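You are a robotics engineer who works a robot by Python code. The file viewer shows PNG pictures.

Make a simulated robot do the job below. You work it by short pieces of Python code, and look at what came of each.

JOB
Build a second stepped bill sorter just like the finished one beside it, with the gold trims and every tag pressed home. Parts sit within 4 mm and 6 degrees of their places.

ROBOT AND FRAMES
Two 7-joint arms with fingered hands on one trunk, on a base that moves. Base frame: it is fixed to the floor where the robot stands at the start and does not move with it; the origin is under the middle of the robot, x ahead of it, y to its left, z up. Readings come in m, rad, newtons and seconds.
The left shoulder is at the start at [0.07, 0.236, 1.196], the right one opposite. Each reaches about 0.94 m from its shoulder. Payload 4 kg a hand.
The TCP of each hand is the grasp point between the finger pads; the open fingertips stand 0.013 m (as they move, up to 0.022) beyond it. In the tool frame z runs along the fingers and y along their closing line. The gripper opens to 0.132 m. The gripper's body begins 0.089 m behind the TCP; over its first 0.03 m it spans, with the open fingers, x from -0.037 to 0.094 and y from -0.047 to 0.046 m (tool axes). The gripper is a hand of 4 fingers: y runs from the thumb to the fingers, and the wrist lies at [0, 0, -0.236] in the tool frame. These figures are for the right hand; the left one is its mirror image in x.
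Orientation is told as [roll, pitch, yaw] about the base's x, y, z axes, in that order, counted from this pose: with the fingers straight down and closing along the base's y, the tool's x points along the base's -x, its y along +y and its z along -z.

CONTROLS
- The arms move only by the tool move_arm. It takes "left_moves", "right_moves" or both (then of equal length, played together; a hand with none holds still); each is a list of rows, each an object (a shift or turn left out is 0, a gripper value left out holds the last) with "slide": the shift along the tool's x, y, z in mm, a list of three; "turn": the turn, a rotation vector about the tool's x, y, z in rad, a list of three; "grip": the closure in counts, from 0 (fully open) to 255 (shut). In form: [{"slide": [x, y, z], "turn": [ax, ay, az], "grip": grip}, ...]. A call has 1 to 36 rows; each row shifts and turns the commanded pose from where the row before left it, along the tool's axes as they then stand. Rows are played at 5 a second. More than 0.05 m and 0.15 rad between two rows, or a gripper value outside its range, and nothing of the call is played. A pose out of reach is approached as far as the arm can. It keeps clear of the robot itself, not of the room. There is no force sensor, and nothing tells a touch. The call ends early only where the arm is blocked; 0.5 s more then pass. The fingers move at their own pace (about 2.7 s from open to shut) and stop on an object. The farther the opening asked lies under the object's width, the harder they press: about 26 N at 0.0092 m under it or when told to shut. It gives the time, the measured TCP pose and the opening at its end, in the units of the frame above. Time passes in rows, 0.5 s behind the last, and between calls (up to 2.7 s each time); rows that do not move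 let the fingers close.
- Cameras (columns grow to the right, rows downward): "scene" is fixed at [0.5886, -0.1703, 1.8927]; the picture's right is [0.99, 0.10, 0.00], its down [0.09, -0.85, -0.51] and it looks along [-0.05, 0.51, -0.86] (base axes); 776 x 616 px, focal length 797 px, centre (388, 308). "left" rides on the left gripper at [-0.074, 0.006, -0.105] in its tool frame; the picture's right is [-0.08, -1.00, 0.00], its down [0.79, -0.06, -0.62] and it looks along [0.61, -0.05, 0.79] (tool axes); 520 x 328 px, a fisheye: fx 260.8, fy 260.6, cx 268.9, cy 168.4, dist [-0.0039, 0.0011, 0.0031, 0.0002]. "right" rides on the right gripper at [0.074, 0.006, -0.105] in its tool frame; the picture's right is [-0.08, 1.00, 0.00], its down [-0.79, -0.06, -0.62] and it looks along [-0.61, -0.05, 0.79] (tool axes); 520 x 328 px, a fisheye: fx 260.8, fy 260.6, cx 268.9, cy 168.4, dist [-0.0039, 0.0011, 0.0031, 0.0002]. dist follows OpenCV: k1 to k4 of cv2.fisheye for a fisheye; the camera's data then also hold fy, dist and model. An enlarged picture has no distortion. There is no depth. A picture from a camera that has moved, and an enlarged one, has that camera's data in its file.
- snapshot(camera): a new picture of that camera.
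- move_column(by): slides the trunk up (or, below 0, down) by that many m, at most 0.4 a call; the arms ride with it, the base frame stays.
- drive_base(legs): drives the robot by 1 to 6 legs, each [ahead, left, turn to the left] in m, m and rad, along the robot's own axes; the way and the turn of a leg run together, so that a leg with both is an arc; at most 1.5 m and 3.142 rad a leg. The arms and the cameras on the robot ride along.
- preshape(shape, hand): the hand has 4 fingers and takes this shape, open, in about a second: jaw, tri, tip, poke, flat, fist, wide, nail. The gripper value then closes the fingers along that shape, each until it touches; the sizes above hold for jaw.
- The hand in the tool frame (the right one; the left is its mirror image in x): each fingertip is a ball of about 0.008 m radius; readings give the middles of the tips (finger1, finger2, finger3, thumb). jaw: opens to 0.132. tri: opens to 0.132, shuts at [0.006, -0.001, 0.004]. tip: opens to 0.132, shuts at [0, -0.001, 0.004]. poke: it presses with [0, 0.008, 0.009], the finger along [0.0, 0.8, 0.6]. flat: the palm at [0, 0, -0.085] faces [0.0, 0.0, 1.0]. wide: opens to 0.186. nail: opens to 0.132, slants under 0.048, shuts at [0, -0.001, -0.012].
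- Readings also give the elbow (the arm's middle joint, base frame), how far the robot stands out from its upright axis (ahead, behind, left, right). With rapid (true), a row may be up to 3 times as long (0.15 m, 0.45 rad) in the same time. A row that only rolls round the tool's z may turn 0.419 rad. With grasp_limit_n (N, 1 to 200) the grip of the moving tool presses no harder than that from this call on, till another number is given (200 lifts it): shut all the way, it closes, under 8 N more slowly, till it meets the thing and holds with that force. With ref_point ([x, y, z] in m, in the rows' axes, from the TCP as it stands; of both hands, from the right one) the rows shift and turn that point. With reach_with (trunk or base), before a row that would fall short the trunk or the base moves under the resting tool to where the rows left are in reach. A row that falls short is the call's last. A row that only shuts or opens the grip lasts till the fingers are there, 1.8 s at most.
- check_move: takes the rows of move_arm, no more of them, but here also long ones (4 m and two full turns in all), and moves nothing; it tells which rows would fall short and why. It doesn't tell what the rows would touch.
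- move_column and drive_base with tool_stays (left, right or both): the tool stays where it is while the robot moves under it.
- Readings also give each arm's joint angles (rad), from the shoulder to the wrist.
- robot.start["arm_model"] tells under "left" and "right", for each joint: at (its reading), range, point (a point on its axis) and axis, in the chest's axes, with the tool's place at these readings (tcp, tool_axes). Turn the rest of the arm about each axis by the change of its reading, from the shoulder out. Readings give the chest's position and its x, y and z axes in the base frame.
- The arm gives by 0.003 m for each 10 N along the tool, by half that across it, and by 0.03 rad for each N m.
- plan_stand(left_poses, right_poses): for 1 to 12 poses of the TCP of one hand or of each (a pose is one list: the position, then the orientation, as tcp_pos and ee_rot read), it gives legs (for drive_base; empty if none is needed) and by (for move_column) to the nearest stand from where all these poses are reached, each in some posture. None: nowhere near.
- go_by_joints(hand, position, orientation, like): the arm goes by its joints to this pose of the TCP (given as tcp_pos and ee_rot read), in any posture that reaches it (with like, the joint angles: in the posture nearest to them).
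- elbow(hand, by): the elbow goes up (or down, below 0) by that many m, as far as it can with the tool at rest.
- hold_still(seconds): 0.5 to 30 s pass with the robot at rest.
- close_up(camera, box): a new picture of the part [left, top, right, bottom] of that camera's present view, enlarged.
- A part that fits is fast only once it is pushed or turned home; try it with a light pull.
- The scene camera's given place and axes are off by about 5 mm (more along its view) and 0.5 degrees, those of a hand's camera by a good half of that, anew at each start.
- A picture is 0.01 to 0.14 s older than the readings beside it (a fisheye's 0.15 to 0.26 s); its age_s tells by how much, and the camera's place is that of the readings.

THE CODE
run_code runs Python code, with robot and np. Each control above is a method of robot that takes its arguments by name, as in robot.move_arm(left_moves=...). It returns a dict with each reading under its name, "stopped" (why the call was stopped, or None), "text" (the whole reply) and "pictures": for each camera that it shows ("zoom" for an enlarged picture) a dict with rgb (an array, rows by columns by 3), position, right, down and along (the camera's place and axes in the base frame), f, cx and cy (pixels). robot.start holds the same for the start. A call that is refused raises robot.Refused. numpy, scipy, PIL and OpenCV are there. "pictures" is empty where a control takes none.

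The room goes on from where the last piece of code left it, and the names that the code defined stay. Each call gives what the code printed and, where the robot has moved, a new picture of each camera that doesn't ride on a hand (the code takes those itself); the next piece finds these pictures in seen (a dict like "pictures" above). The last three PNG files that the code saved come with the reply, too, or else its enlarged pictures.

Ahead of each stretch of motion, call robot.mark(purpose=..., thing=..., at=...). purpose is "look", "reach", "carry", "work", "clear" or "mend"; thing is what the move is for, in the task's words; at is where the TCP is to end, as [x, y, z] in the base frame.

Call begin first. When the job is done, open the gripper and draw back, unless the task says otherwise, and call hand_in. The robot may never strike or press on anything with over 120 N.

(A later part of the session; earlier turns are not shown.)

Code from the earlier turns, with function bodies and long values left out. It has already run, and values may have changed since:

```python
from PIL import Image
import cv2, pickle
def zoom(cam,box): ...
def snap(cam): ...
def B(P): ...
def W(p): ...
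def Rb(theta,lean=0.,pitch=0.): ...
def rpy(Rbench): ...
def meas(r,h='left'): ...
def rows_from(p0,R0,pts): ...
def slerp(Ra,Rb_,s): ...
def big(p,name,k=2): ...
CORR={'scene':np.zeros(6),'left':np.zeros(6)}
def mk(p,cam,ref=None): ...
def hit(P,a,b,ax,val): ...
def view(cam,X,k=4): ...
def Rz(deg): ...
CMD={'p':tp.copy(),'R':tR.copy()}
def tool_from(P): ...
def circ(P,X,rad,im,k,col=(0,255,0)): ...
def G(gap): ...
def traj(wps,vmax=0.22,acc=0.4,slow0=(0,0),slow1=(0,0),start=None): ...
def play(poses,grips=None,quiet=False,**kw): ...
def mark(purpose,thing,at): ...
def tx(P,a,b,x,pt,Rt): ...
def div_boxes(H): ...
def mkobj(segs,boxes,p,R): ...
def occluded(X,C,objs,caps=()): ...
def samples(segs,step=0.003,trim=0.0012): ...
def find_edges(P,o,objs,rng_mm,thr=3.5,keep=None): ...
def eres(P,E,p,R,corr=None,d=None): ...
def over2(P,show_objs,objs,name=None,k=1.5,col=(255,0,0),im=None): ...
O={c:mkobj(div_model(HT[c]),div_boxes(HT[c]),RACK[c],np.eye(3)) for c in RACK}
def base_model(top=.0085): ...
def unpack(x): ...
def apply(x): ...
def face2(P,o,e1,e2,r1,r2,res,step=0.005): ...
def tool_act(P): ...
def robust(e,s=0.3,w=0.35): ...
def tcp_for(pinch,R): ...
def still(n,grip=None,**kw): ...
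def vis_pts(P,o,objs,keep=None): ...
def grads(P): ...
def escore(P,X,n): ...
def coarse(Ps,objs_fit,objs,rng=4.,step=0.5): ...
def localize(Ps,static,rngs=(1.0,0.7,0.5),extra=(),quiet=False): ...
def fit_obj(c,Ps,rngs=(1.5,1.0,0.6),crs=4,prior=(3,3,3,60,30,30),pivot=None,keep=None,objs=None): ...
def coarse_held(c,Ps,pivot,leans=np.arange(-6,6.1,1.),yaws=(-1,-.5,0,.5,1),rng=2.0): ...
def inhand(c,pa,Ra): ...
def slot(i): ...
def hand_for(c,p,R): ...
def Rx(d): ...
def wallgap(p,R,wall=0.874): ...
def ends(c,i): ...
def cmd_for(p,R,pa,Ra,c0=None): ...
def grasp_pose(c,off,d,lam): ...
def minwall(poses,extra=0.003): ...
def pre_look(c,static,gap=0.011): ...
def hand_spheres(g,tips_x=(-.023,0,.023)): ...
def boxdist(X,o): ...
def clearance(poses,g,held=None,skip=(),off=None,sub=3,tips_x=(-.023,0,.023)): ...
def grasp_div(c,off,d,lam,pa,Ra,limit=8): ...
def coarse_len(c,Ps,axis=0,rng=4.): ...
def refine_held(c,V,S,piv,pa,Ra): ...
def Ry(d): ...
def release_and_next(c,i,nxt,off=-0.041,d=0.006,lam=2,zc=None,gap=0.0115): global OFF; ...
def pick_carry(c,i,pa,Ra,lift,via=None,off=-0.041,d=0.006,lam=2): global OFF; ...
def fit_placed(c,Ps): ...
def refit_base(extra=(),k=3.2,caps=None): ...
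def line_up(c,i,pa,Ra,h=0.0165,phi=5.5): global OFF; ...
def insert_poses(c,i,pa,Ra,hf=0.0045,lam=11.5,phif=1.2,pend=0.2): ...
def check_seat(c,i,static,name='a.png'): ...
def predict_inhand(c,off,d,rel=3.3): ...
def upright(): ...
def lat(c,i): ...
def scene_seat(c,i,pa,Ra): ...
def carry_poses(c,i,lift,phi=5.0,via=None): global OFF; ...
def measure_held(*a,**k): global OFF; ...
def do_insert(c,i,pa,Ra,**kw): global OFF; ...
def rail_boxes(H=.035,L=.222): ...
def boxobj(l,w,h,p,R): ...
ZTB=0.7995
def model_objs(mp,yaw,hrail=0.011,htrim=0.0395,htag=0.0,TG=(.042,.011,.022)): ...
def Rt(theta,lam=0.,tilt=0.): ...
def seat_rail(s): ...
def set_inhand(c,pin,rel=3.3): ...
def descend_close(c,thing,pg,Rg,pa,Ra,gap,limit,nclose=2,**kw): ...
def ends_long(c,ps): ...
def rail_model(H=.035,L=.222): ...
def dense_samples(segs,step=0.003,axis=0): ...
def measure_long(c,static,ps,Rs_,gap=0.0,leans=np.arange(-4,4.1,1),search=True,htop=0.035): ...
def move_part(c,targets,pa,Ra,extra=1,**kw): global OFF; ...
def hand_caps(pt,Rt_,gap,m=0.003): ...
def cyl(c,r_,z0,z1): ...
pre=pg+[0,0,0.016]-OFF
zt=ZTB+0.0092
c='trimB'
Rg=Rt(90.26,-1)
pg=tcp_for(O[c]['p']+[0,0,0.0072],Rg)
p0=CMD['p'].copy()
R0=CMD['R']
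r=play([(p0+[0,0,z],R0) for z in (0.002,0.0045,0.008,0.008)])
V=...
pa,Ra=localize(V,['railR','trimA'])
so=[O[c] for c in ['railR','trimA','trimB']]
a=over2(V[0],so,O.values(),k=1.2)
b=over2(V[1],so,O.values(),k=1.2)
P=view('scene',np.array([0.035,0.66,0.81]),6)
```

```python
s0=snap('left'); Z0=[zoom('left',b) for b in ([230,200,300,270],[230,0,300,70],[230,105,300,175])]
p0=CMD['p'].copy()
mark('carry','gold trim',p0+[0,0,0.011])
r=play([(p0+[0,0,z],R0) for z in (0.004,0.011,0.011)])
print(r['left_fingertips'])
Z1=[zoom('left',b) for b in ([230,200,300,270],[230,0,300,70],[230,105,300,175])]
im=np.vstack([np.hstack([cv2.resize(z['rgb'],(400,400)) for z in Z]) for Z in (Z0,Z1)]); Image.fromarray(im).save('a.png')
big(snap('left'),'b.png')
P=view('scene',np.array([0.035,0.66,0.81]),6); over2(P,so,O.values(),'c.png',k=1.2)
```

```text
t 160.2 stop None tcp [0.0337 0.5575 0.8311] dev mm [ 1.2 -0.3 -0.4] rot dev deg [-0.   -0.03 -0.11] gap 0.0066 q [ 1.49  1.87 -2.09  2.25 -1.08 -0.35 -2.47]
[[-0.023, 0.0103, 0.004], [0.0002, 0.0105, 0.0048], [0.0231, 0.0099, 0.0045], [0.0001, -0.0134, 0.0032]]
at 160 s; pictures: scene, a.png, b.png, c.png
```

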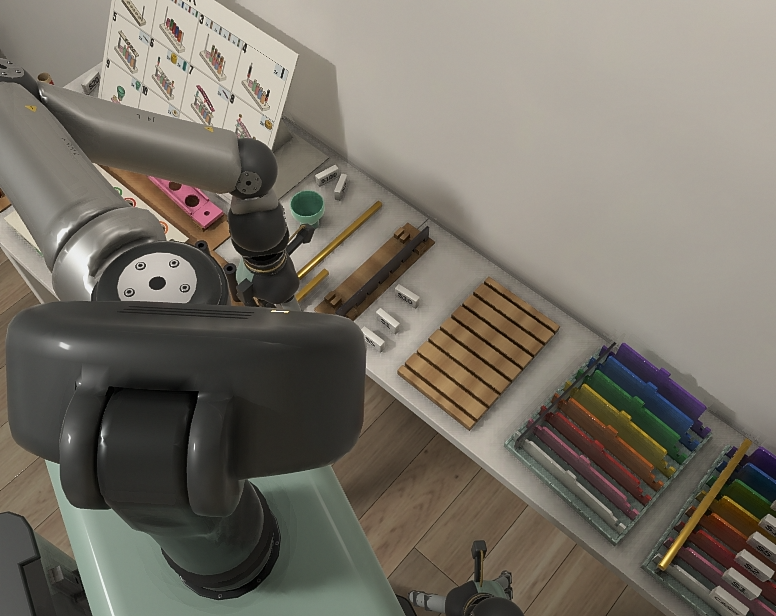

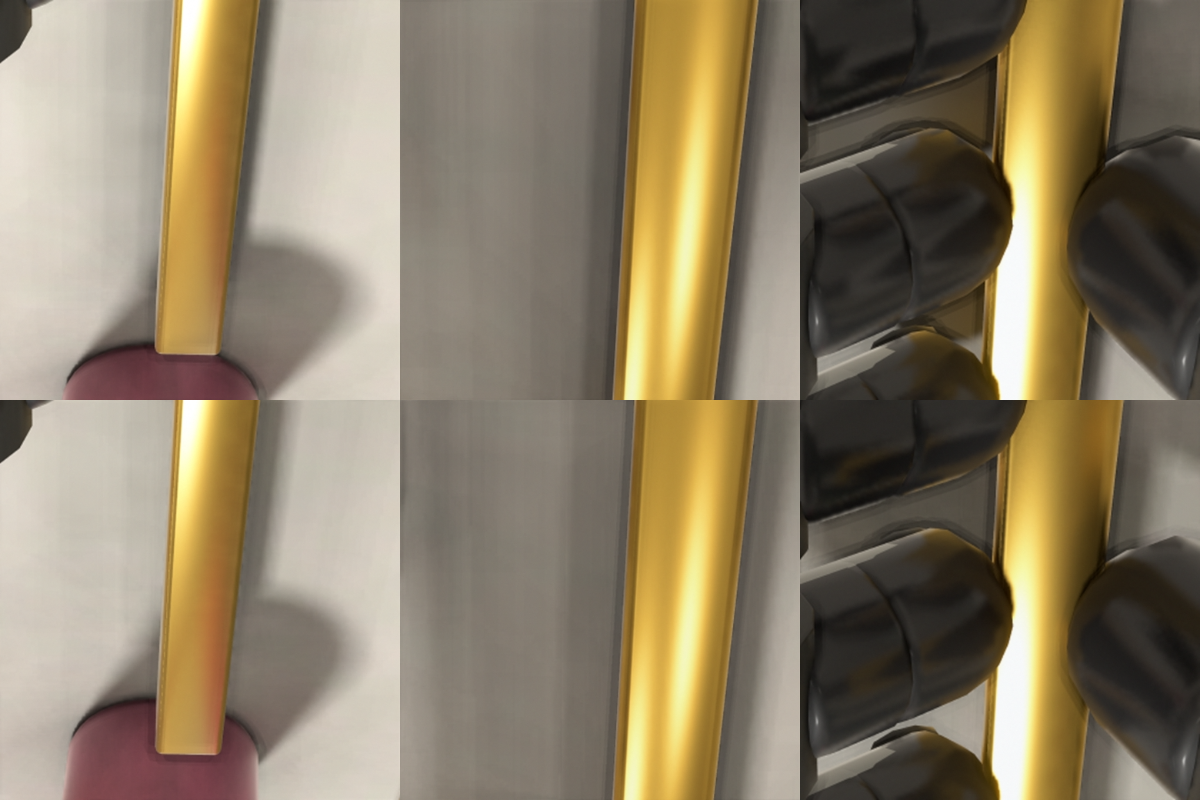

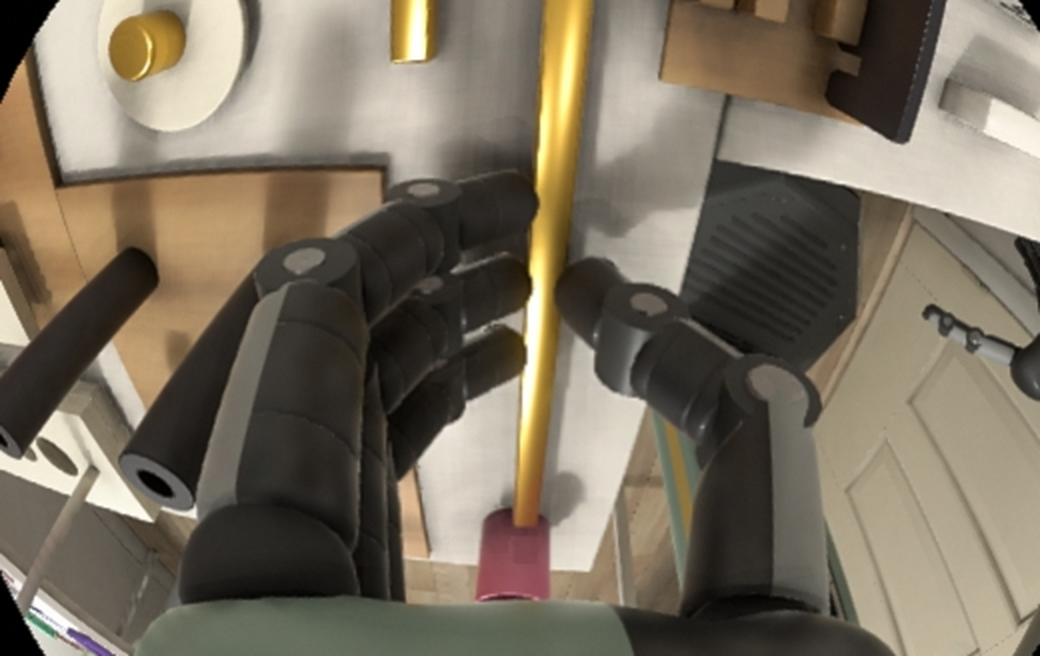

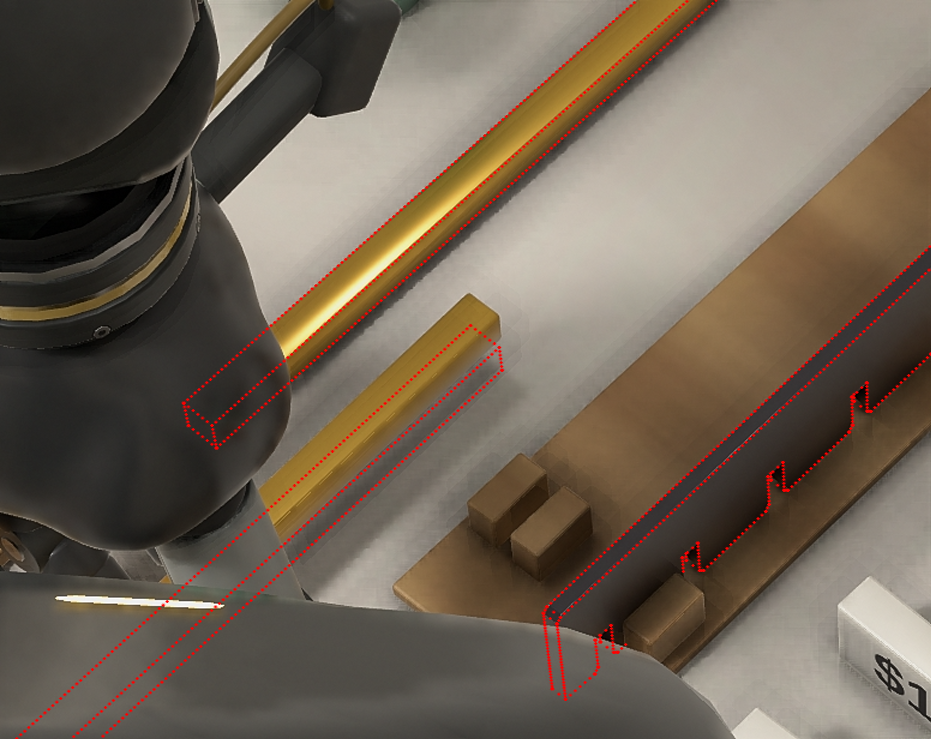

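```python
c='trimB'; o=O[c]
V=[view('left',X,k) for X,k in [(np.array([0.06,0.61,0.80]),1.6),(np.array([0.034,0.46,0.82]),5),(np.array([0.034,0.58,0.82]),3.5),(np.array([0.1,0.62,0.81]),3)]]
for P in V: P['caps']=hand_caps(*tool_from(P),0.006,0.001)
OFF=np.array([0.001,-0.001,-0.001]); pa,Ra=localize(V,['railR','trimA'])
o['p']=pa+Ra@[0.0007,-0.0017,0.016]; o['R']=Rz(-89.74+0.8); o['piv']=np.array([0,0,0.008])
S=view('scene',np.array([0.035,0.66,0.81]),6); S['caps']=hand_caps(pa,Ra,0.006,0.001)
coarse_held(c,V[:3]+[S],o['piv'],leans=[0],yaws=np.arange(-1,1.1,.25),rng=2.5)
fit_obj(c,V[:3]+[S],rngs=(1.2,0.8,0.5),crs=0,pivot=o['piv']); inhand(c,pa,Ra); print(o['hp'])
so=[O[k] for k in ['railR','trimA','trimB']]
a=over2(V[0],so,O.values(),k=1.2); b=over2(V[1],so,O.values(),k=1.2); Image.fromarray(np.hstack([a,b])).save('a.png'); over2(V[2],so,O.values(),'b.png',k=1.6); over2(S,so,O.values(),'c.png',k=1.2)
```

```text
localize q 2.61 d [-1.45 -0.7   2.89  0.02  0.17 -0.1 ] n 227 med 0.09 act-cmd mm [ 0.22 -0.78 -3.72] deg [ 0.16 -0.09 -0.14]
fit trimB [0.0348 0.5573 0.8125] rot deg xyz [  0.49   0.1  -88.55] [(41, 0.17), (27, 0.16), (16, 0.18), (33, 0.1)]
pinch in part [ 0.2 -1.7 10.8] rel rot [ 0.01 -1.46  1.1 ]
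[-0.0002 -0.0023  0.0153]
at 160 s; pictures: a.png, b.png, c.png
```

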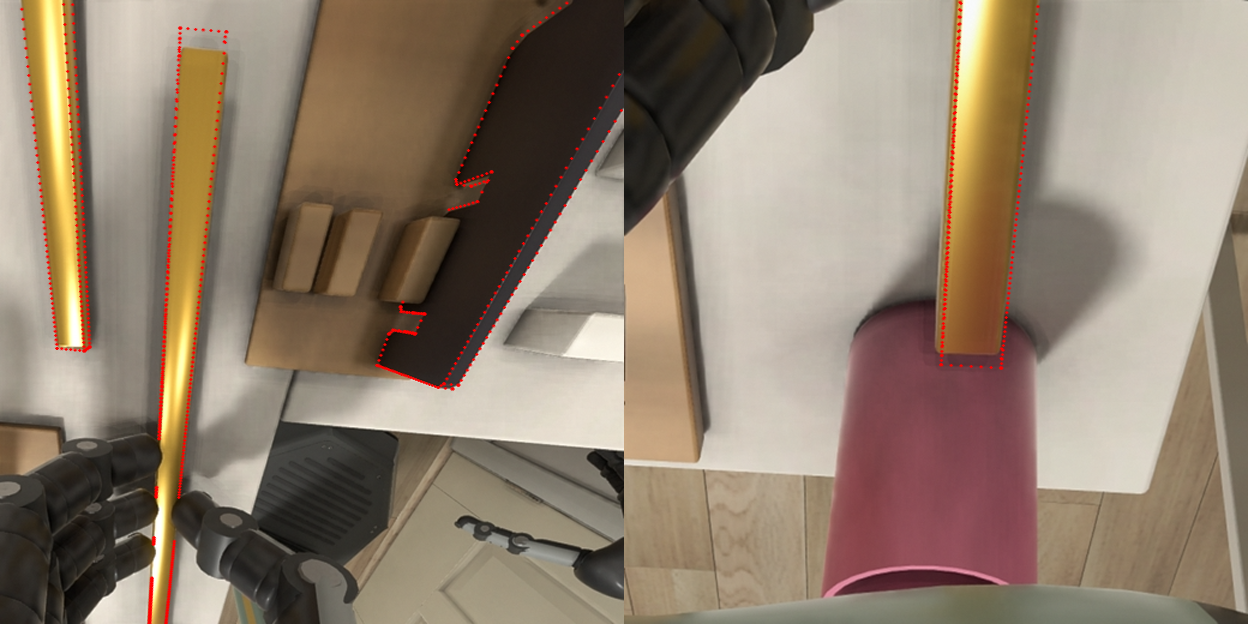

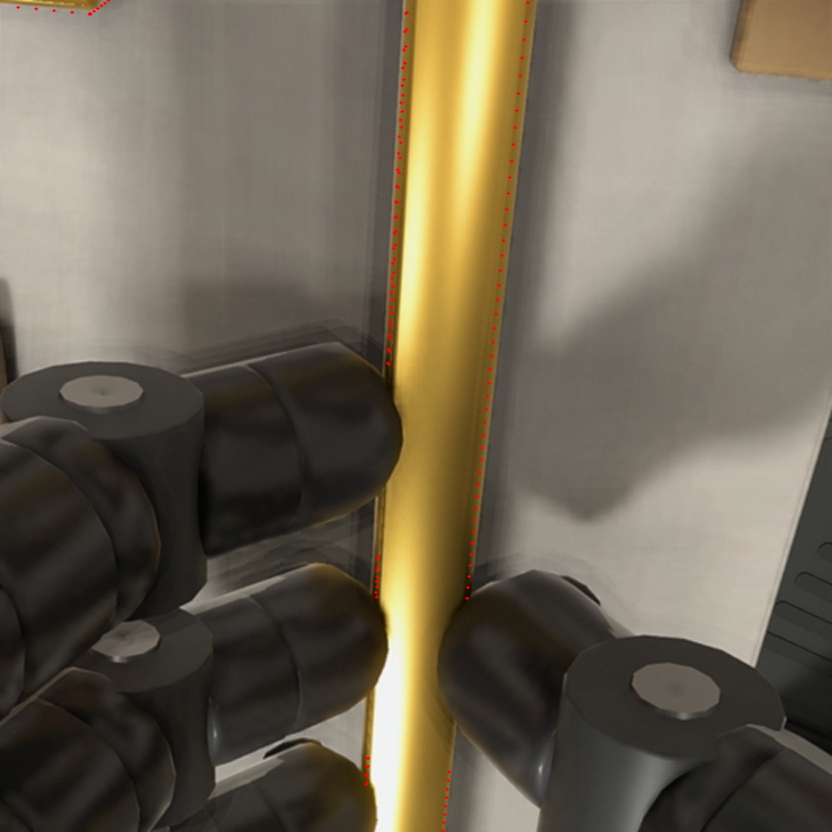

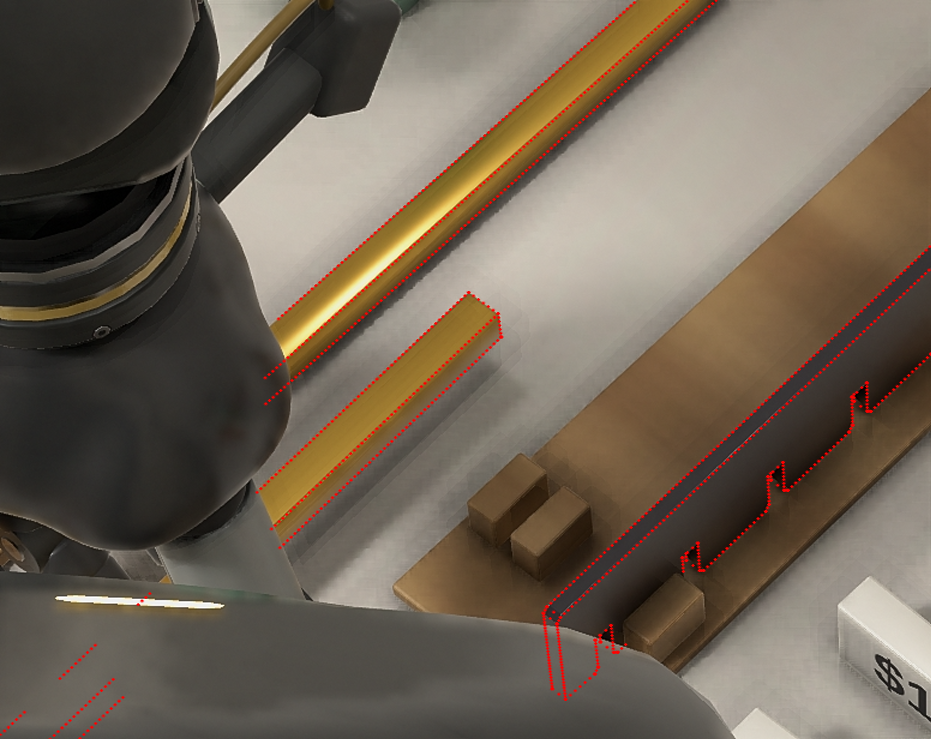

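```python
o['hp']=np.array([-0.0002,-0.0023,0.0172])
def seat_trim(s):
    p,R=seat_rail(s); return p+[0,0,0.040],R
pt,Rt_s=seat_trim(-1); print(pt, O['railL']['p'])
ph,Rh=hand_for(c,pt+[0,0,0.012],Rt_s)
OFF=np.array([-0.0007,0.001,0.001])
p0=CMD['p'].copy(); pc=ph-OFF
poses,fr=traj([(p0+[0.003,0.008,0.045],CMD['R'],0.02),(pc+[-0.02,-0.008,0.016],Rh,0.03),(pc,Rh)],vmax=0.2,acc=0.3,slow1=(0.01,0.04))
print(clearance(poses,0.007,held=c), len(poses))
rows=rows_from(CMD['p'],CMD['R'],[(p,R,None) for p,R in poses]); print(robot.check_move(left_moves=rows)['text'][:300])
mark('carry','gold trim',ph)
r=play(poses+[poses[-1]]); print(r['left_fingertips'])
big(snap('left'),'a.png')
```

```text
[0.4491 0.7403 0.8425] [0.4491 0.7403 0.8135]
{'orange': np.float64(5.0), 'held-orange': np.float64(7.5), 'held-green': np.float64(7.2), 'held-purple': np.float64(7.7), 'held-red': np.float64(7.5), 'held-blue': np.float64(7.7), 'yellow': np.float64(3.4), 'held-yellow': np.float64(7.3), 'held-railL': np.float64(6.5)} 17
every row is in reach
left fingertips at the last pose, as now bent (base frame): [[0.801, 0.366, 0.865], [0.786, 0.348, 0.865], [0.772, 0.33, 0.865], [0.804, 0.333, 0.866]]
t 164.1 stop None tcp [0.4486 0.7397 0.8691] dev mm [ 0.6  0.4 -1.7] rot dev deg [-0.23 -0.12  0.31] gap 0.0 q [ 1.57  0.48 -1.9   1.59 -1.26 -0.01 -1.74]
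[[-0.0224, -0.0028, 0.0018], [0.0005, 0.0089, 0.006], [0.0233, -0.0041, 0.0019], [0.0005, -0.0029, 0.0007]]
at 164 s; pictures: scene, a.png
```

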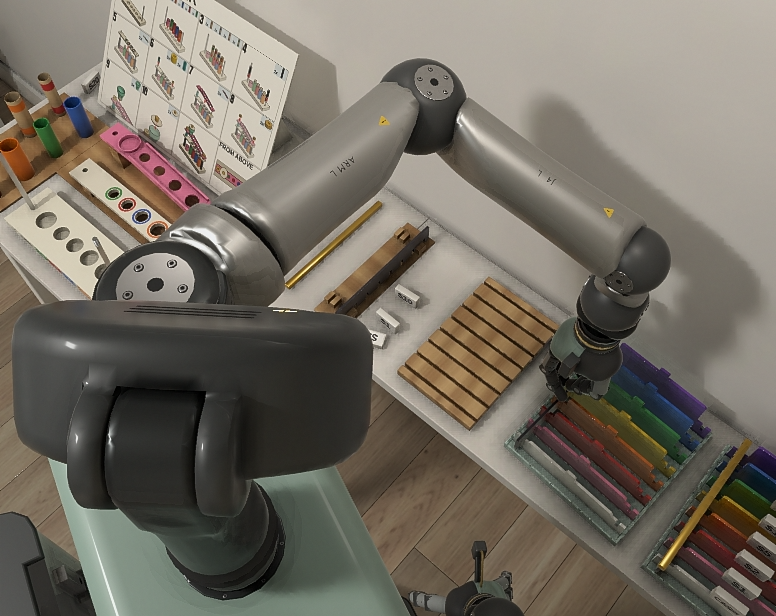

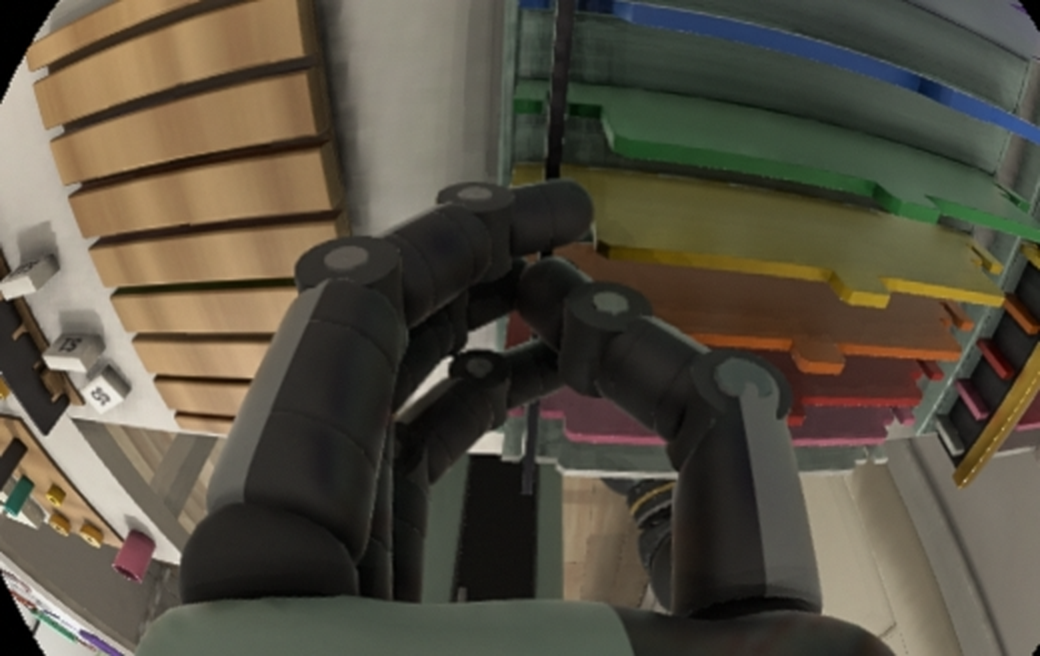

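```python
z=zoom('left',[0,120,130,310]); big(z,'a.png',2)
big(snap('right'),'b.png',2)
z=zoom('scene',[280,250,520,616]); big(z,'c.png',1)
print(r['text'])
```

```text
time: 164.1
left_tcp_pos: [0.7947, 0.3417, 0.8691]
left_ee_rot: [0.023, 0.004, 0.864]
left_finger_gap: 0.0
left_shape: jaw
left_fingertips: [[-0.0224, -0.0028, 0.0018], [0.0005, 0.0089, 0.006], [0.0233, -0.0041, 0.0019], [0.0005, -0.0029, 0.0007]]
left_joint angles: [1.567, 0.48, -1.904, 1.593, -1.258, -0.014, -1.744]
left_elbow: [0.5554, 0.4414, 1.2786]
right_tcp_pos: [0.6743, 0.0992, 0.5775]
right_ee_rot: [-0.093, 0.379, -1.425]
right_finger_gap: 0.1321
right_shape: jaw
right_fingertips: [[0.0231, 0.0741, 0.0054], [0.0, 0.0733, 0.0048], [-0.0234, 0.0745, 0.0052], [0.0003, -0.0749, 0.0039]]
right_joint angles: [-0.209, 0.119, -0.496, 1.466, -0.496, -0.906, 1.363]
right_elbow: [0.5926, -0.2845, 0.9461]
left joints allow a turn about the tool's z of: [1.396, -4.712]
trunk travel left (down, up): [-0.77, 0.17]
robot x, y, heading: [0.4329, -0.0764, 0.582]
stands out: [0.634, 0.288, 0.448, 0.334]
chest position: [0.4324, -0.076, 1.2904]
chest axes: [[0.8373, 0.5467, -0.0027], [-0.5467, 0.8373, -0.0004], [0.002, 0.0018, 1.0]]
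at 164 s; pictures: a.png, b.png, c.png
```

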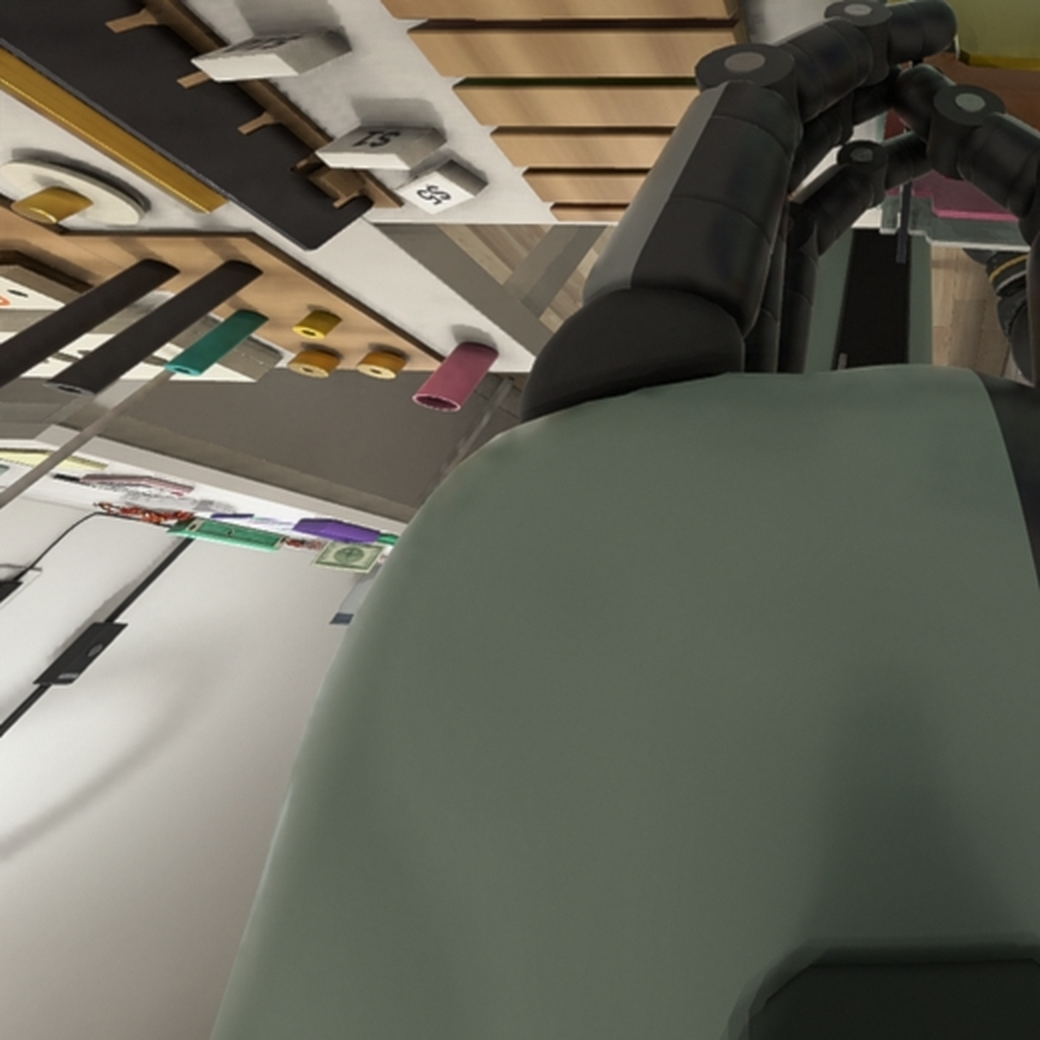

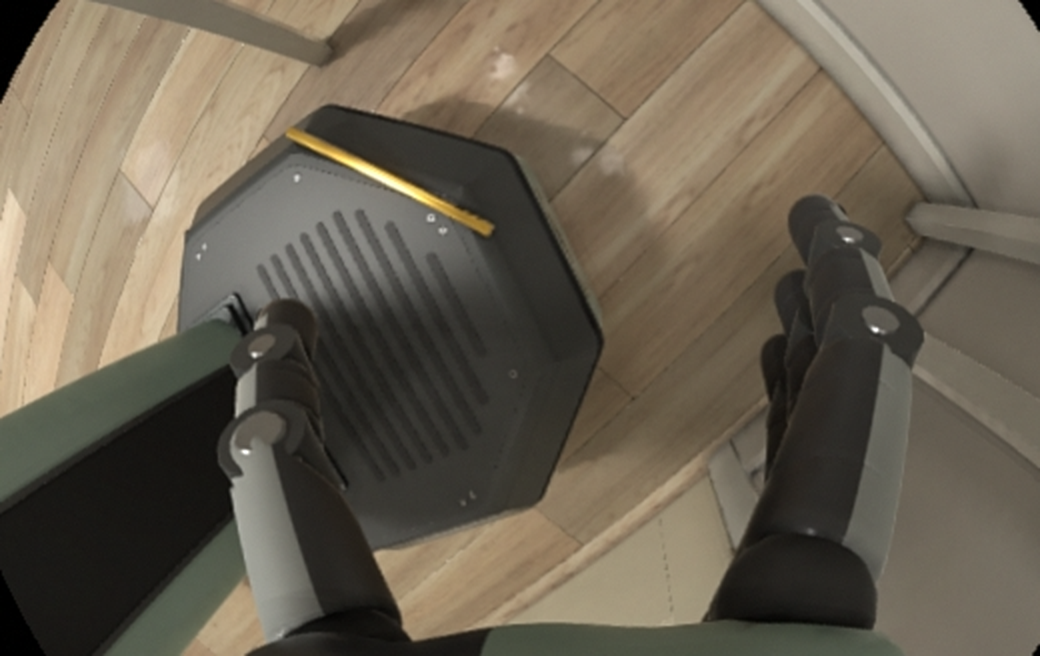

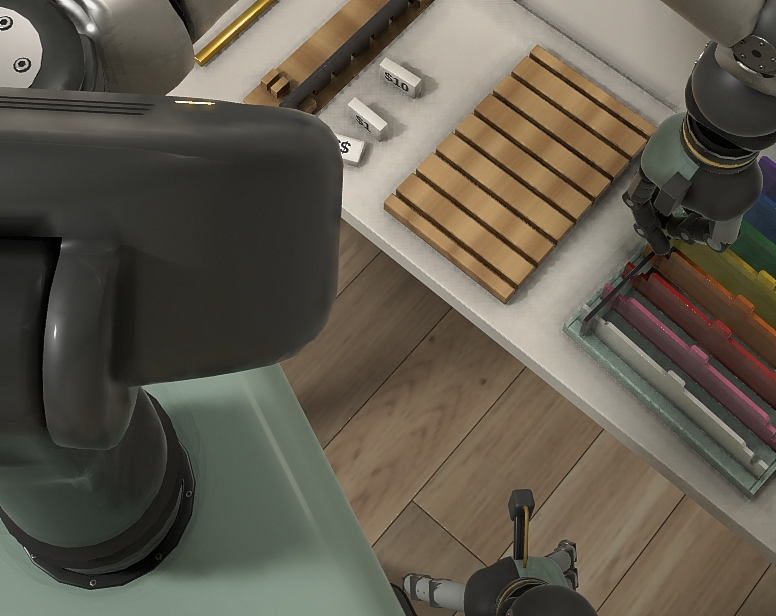

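```python
s=snap('right'); print({k:v for k,v in s.items() if k!='rgb'})
z=zoom('right',[135,40,255,140]); big(z,'a.png',2); ZR0=(z,s)
z=zoom('right',[205,85,255,125]); big(z,'b.png',2)
z=zoom('right',[135,50,185,90]); big(z,'c.png',2)
print(robot.start['text'][:1500])
```

```text
{'position': array([0.6883, 0.1299, 0.7013]), 'right': array([ 0.9875,  0.1085, -0.1143]), 'down': array([ 0.1373, -0.9482,  0.2865]), 'along': array([-0.0774, -0.2986, -0.9512]), 'f': 260.8, 'cx': 268.9, 'cy': 168.4, 'fy': 260.6, 'dist': array([-0.0039,  0.0011,  0.0031,  0.0002]), 'model': 'fisheye', 'age_s': 0.162}
time: 0.0
left_tcp_pos: [0.362, 0.4958, 1.0817]
left_ee_rot: [-0.002, 0.001, 0.001]
left_finger_gap: 0.1315
left_shape: jaw
left_fingertips: [[-0.0229, 0.0741, 0.0055], [-0.0007, 0.0743, 0.0057], [0.0233, 0.0742, 0.0052], [0.0004, -0.0758, 0.0035]]
left_joint angles: [0.134, 2.466, -0.253, 2.049, -1.03, 0.74, -2.632]
left_elbow: [0.0624, 0.4588, 1.4618]
right_tcp_pos: [0.4818, 0.0578, 1.1349]
right_ee_rot: [-0.001, -0.001, 0.0]
right_finger_gap: 0.1321
right_shape: jaw
right_fingertips: [[0.0231, 0.0741, 0.0054], [0.0, 0.0733, 0.0048], [-0.0234, 0.0745, 0.0052], [0.0003, -0.0749, 0.0039]]
right_joint angles: [2.327, -0.017, -1.815, 1.412, -1.461, 0.784, 1.377]
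right_elbow: [0.3253, -0.2, 1.4306]
trunk travel left (down, up): [-0.675, 0.265]
robot x, y, heading: [0.0014, 0.003, 0.0]
stands out: [0.532, 0.288, 0.579, 0.295]
chest position: [0.0034, 0.002, 1.1951]
chest axes: [[1.0, 0.0, -0.0026], [0.0, 1.0, -0.0019], [0.0026, 0.0019, 1.0]]
at 164 s; pictures: a.png, b.png, c.png
```

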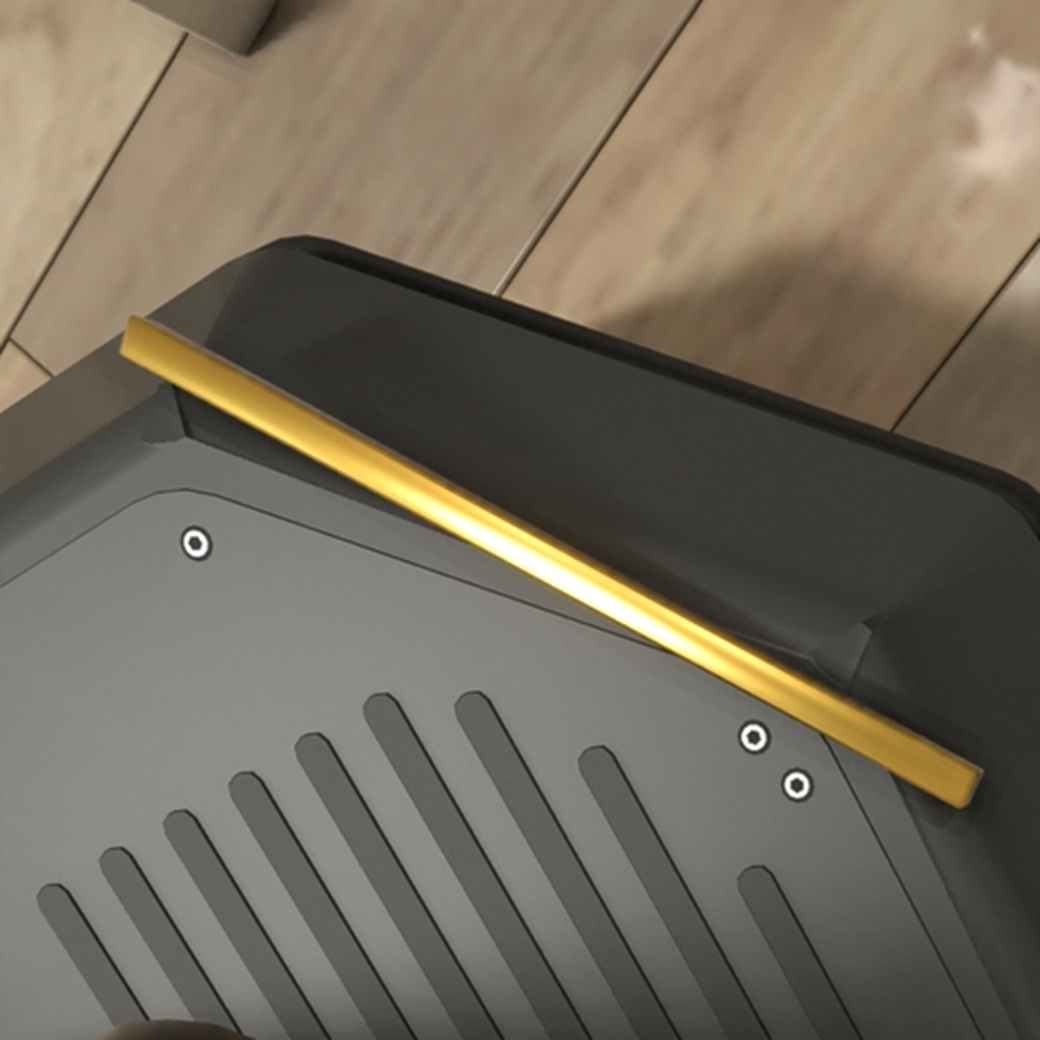

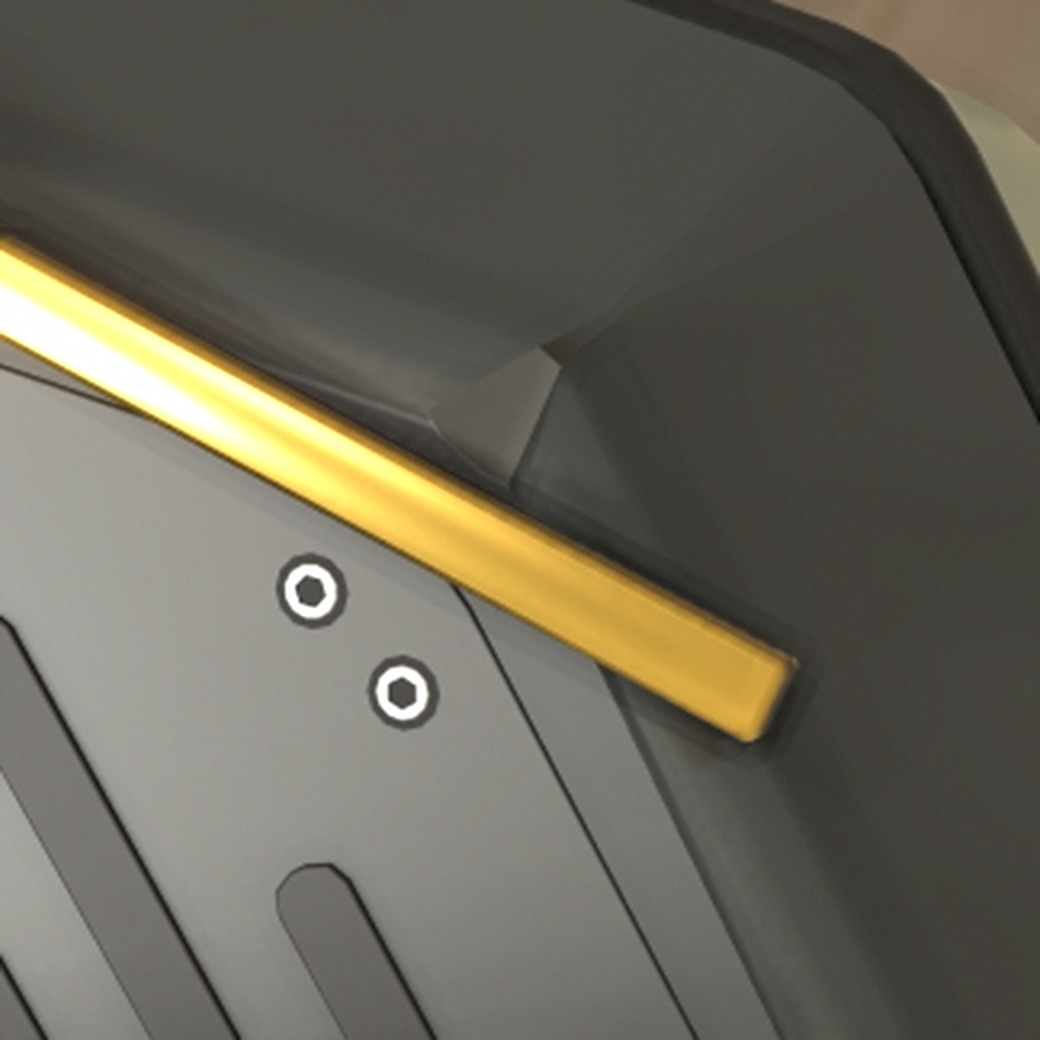

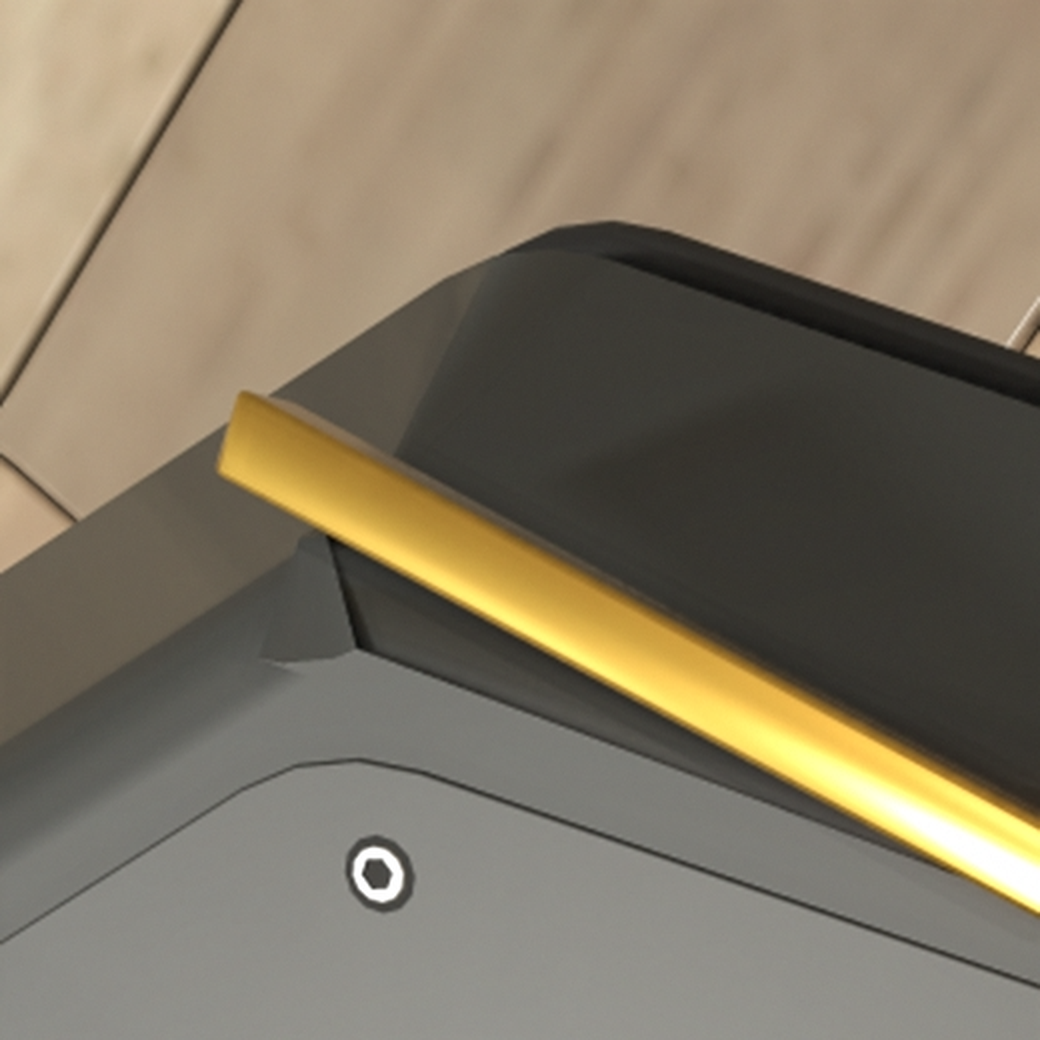

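```python
CORR['right']=np.zeros(6)
PR=mk(ZR0[0],'right',ZR0[1])
e1=(126/2,335/2); e2=(972/2,788/2)
def robf(P,r=r):
    x,y,h=r['robot x, y, heading']; return Rz(-np.degrees(h))@(W(P)-[x,y,0])
for z in (0.2,0.22,0.24,0.26,0.28,0.3,0.32):
    a,b=hit(PR,*e1,2,z),hit(PR,*e2,2,z); print(z,np.round(a,3),np.round(b,3),round(np.linalg.norm(a-b),4),'robot',np.round(robf(a),3),np.round(robf(b),3))
PF=mk(ZR0[1],'right')
for q in [(330,104),(513,152),(603,343),(543,497),(186,235)]:
    print(q,[np.round(robf(hit(PF,q[0]/2,q[1]/2,2,z)),3)[:2] for z in (0.05,0.1,0.15,0.2)])
print('leg',hit(PF,325/2,62/2,2,0))
```

```text
0.2 [0.189 0.338 0.2  ] [0.438 0.403 0.2  ] 0.2572 robot [0.064 0.248 0.2  ] [0.214 0.039 0.2  ]
0.22 [0.201 0.345 0.22 ] [0.44  0.407 0.22 ] 0.2469 robot [0.074 0.239 0.22 ] [0.219 0.039 0.22 ]
0.24 [0.212 0.352 0.24 ] [0.442 0.411 0.24 ] 0.2367 robot [0.085 0.231 0.24 ] [0.223 0.038 0.24 ]
0.26 [0.224 0.358 0.26 ] [0.443 0.415 0.26 ] 0.2264 robot [0.095 0.222 0.26 ] [0.228 0.038 0.26 ]
0.28 [0.236 0.365 0.28 ] [0.445 0.419 0.28 ] 0.2162 robot [0.106 0.213 0.28 ] [0.232 0.038 0.28 ]
0.3 [0.248 0.372 0.3  ] [0.447 0.423 0.3  ] 0.2059 robot [0.116 0.205 0.3  ] [0.237 0.037 0.3  ]
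0.32 [0.26  0.378 0.32 ] [0.449 0.427 0.32 ] 0.1956 robot [0.127 0.196 0.32 ] [0.241 0.037 0.32 ]
(330, 104) [array([0.063, 0.307]), array([0.083, 0.286]), array([0.103, 0.264]), array([0.124, 0.243])]
(513, 152) [array([0.251, 0.117]), array([0.257, 0.11 ]), array([0.263, 0.104]), array([0.269, 0.097])]
(603, 343) [array([ 0.244, -0.154]), array([ 0.25 , -0.139]), array([ 0.257, -0.125]), array([ 0.263, -0.111])]
(543, 497) [array([ 0.063, -0.336]), array([ 0.083, -0.308]), array([ 0.103, -0.28 ]), array([ 0.124, -0.251])]
(186, 235) [array([-0.274,  0.289]), array([-0.227,  0.27 ]), array([-0.181,  0.25 ]), array([-0.135,  0.23 ])]
leg [0.0542 0.3907 0.    ]
at 164 s; pictures: none, as the robot has not moved
```

```python
tc=np.array([0.3335,0.3865,0.255])
pr,Rr=meas(r,'right'); print(pr,np.round(Rr,2))
def chk(hand,start,wps,n=3):
    pts=[]; p0,R0=start
    for p,R in wps:
        for s in np.linspace(0,1,n+1)[1:]: pts.append((p0+(np.array(p)-p0)*s,slerp(R0,R,s),None))
        p0,R0=np.array(p),R
    rows=rows_from(*start,pts); return robot.check_move(**{hand+'_moves':rows})['text']
for th in (14.6,-165.4):
    print(th,chk('right',(pr,Rr),[(tc+[0,0,0.15],Rb(th)),(tc+[0,0,0.05],Rb(th)),(tc+[0,0,0.008],Rb(th))])); print()
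for th in (14.6,194.6):
    print(th,chk('left',(CMD['p'],CMD['R']),[([0.35,0.45,0.9],CMD['R']),(tc+[0,0.03,0.3],Rb(th)),(tc+[0,0,0.05],Rb(th)),(tc+[0,0,0.008],Rb(th))])); print()
```

```text
[0.4914 0.4723 0.5775] [[-0.64  0.69 -0.32]
 [ 0.67  0.71  0.2 ]
 [ 0.37 -0.09 -0.93]]
14.6 right hand would fall short: row 3, 4, 5, 6, 7, 8, 9 (row 3: the arm would meet the robot's body; short by 0.08 m and 0.349 rad; no clear posture reaches the last pose from here; it does with the base -0.212 m ahead and 0.212 to the left and the trunk moved by -0.3; with reach_with the robot looks for a place from which the rows are in reach)
right fingertips at the last pose, as now bent (base frame): [[0.502, 0.198, 0.258], [0.524, 0.19, 0.258], [0.545, 0.182, 0.258], [0.471, 0.051, 0.259]]

-165.4 right hand would fall short: row 3, 4, 5, 6, 7, 8, 9 (row 3: the arm would meet the robot's body; short by 0.083 m and 0.698 rad; no clear posture reaches the last pose from here; it does with the base -0.212 m ahead and 0.212 to the left and the trunk moved by -0.3; with reach_with the robot looks for a place from which the rows are in reach)
right fingertips at the last pose, as now bent (base frame): [[0.493, 0.043, 0.258], [0.471, 0.052, 0.258], [0.45, 0.06, 0.258], [0.524, 0.191, 0.259]]

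14.6 left hand would fall short: row 3, 4, 9, 10, 11, 12 (row 3: joint 4, 5 at its end (1 is at the shoulder); short by 0.035 m and 0.0 rad; no clear posture reaches the last pose from here; it does with the base -0.071 m ahead and -0.071 to the left and the trunk moved by -0.3; with reach_with the robot looks for a place from which the rows are in reach)
left fingertips at the last pose, as now bent (base frame): [[0.517, 0.109, 0.26], [0.5, 0.129, 0.256], [0.474, 0.125, 0.26], [0.496, 0.118, 0.261]]

194.6 left hand would fall short: row 3, 4, 9, 10, 11, 12 (row 3: joint 4, 5 at its end (1 is at the shoulder); short by 0.035 m and 0.0 rad; no clear posture reaches the last pose from here; it does with the base 0.0 m ahead and -0.2 to the left and the trunk moved by -0.15; with reach_with the robot looks for a place from which the rows are in reach)
left fingertips at the last pose, as now bent (base frame): [[0.476, 0.131, 0.26], [0.494, 0.112, 0.256], [0.52, 0.116, 0.26], [0.498, 0.123, 0.261]]
at 164 s; pictures: scene
```

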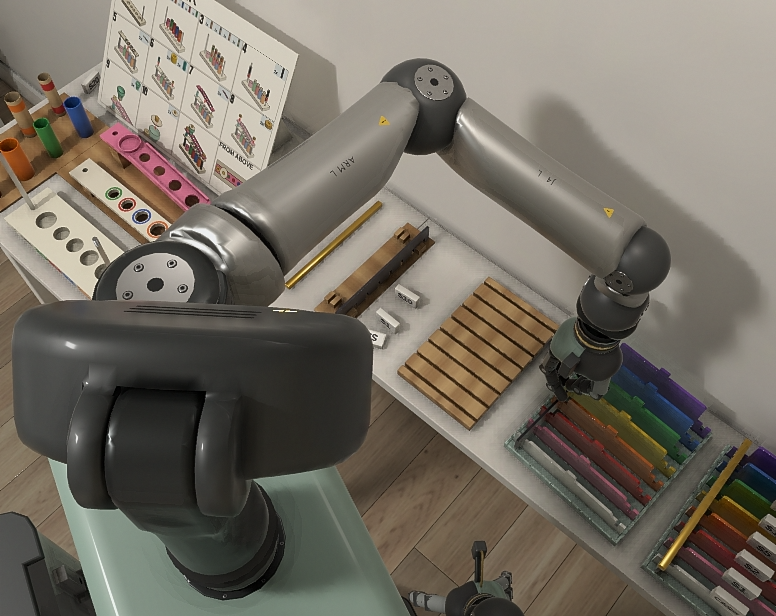

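```python
def pl(p,R): return [float(x) for x in W(p)]+[float(x) for x in rpy(R)]
import time
t0=time.time()
for z in (0.34,0.31,0.29,0.28,0.27):
    for th in (194.6,):
        q=robot.plan_stand(left_poses=[pl([tc[0],tc[1],z],Rb(th))]); print(z,th,{k:v for k,v in q.items() if k not in('pictures','text','stopped')} if q else None, round(time.time()-t0,1))
```

```text
0.34 194.6 {'legs': [], 'by': -0.2} 0.4
0.31 194.6 {'legs': [], 'by': -0.2} 0.7
0.29 194.6 {'legs': [], 'by': -0.3} 1.1
0.28 194.6 {'legs': [], 'by': -0.3} 1.4
0.27 194.6 {'legs': [[-0.075, -0.075, 0.0]], 'by': -0.3} 1.8
at 164 s; pictures: scene
```

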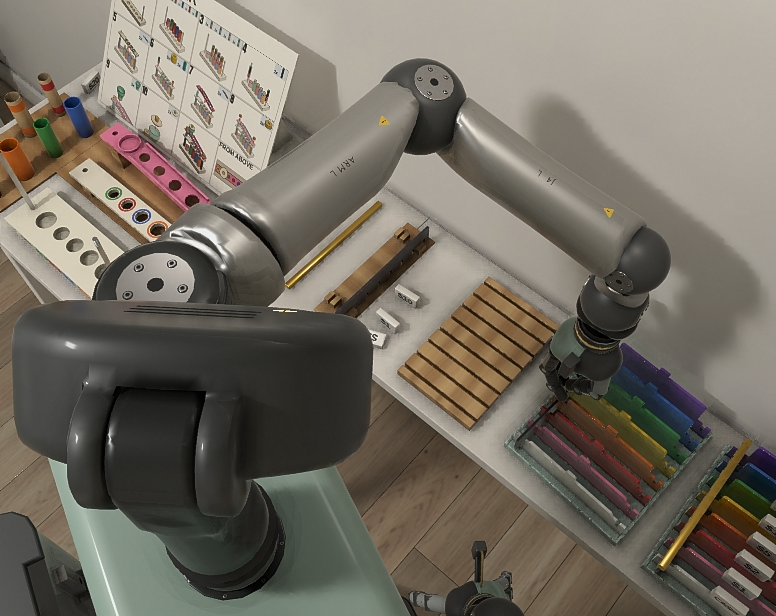

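```python
def okz(xy,z,R,hand='left'):
    q=robot.plan_stand(**{hand+'_poses':[pl([xy[0],xy[1],z],R)]}); return bool(q) and q.get('legs')==[]
def zmin(xy,R,lo=0.15,hi=0.31,n=7,hand='left'):
    if okz(xy,lo,R,hand): return lo
    if not okz(xy,hi,R,hand): return None
    for _ in range(n):
        m=(lo+hi)/2
        if okz(xy,m,R,hand): hi=m
        else: lo=m
    return round(hi,4)
dt=np.array([0.219,0.057,0]); dt/=np.linalg.norm(dt); dn=np.array([-dt[1],dt[0],0])
t0=time.time()
for s in (-0.14,-0.11,-0.07,0,0.07,0.11):
    x=tc+dt*s; print(s,np.round(robf(x),3),round(np.linalg.norm(robf(x)[:2]),3),zmin(x,Rb(194.6)),round(time.time()-t0,1))
```

```text
-0.14 [0.079 0.244 0.255] 0.256 0.2738 3.2
-0.11 [0.097 0.22  0.255] 0.24 0.2738 6.9
-0.07 [0.12  0.187 0.255] 0.222 0.2738 10.6
0 [0.161 0.13  0.255] 0.207 0.2738 14.3
0.07 [0.202 0.073 0.255] 0.215 0.2738 17.6
0.11 [0.225 0.041 0.255] 0.229 0.2738 21.0
at 164 s; pictures: scene
```

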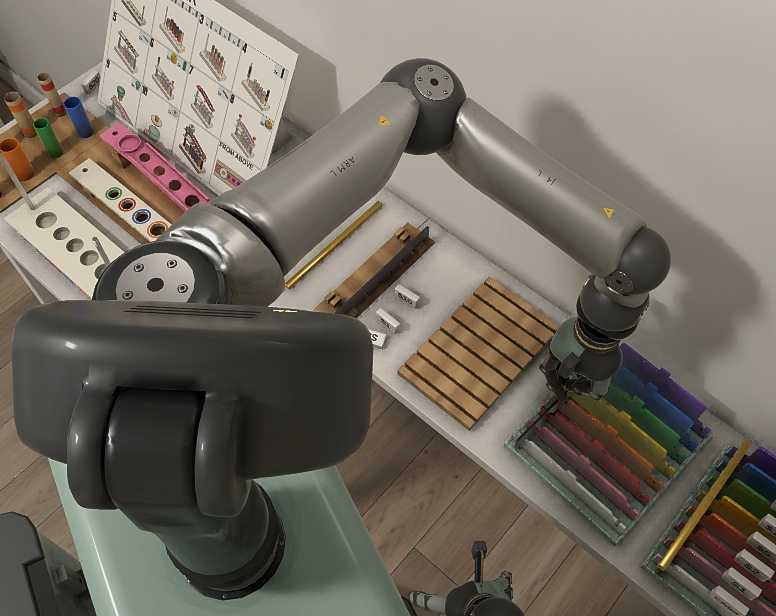

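```python
x0,y0,h0=r['robot x, y, heading']
def fromrob(P): return B(Rz(np.degrees(h0))@np.asarray(P,float)+[x0,y0,0])
HDb=np.degrees(h0)+35.5
for a in (0,20,40,55,68,90):
    R=Rb(HDb+a+90); lo,hi=0.2,0.42
    for _ in range(7):
        m=(lo+hi)/2; x=fromrob([m*np.cos(np.radians(a)),m*np.sin(np.radians(a)),0])
        if okz(x,0.262,R): hi=m
        else: lo=m
    print(a,round(hi,3),np.round([hi*np.cos(np.radians(a)),hi*np.sin(np.radians(a))],3))
print('right hand (open jaw):',zmin(fromrob([0.2,-0.08,0]),Rb(HDb),hand='right'))
```

```text
0 0.334 [0.334 0.   ]
20 0.31 [0.291 0.106]
40 0.31 [0.237 0.199]
55 0.312 [0.179 0.255]
68 0.312 [0.117 0.289]
90 0.315 [0.    0.315]
right hand (open jaw): 0.2712
at 164 s; pictures: scene
```

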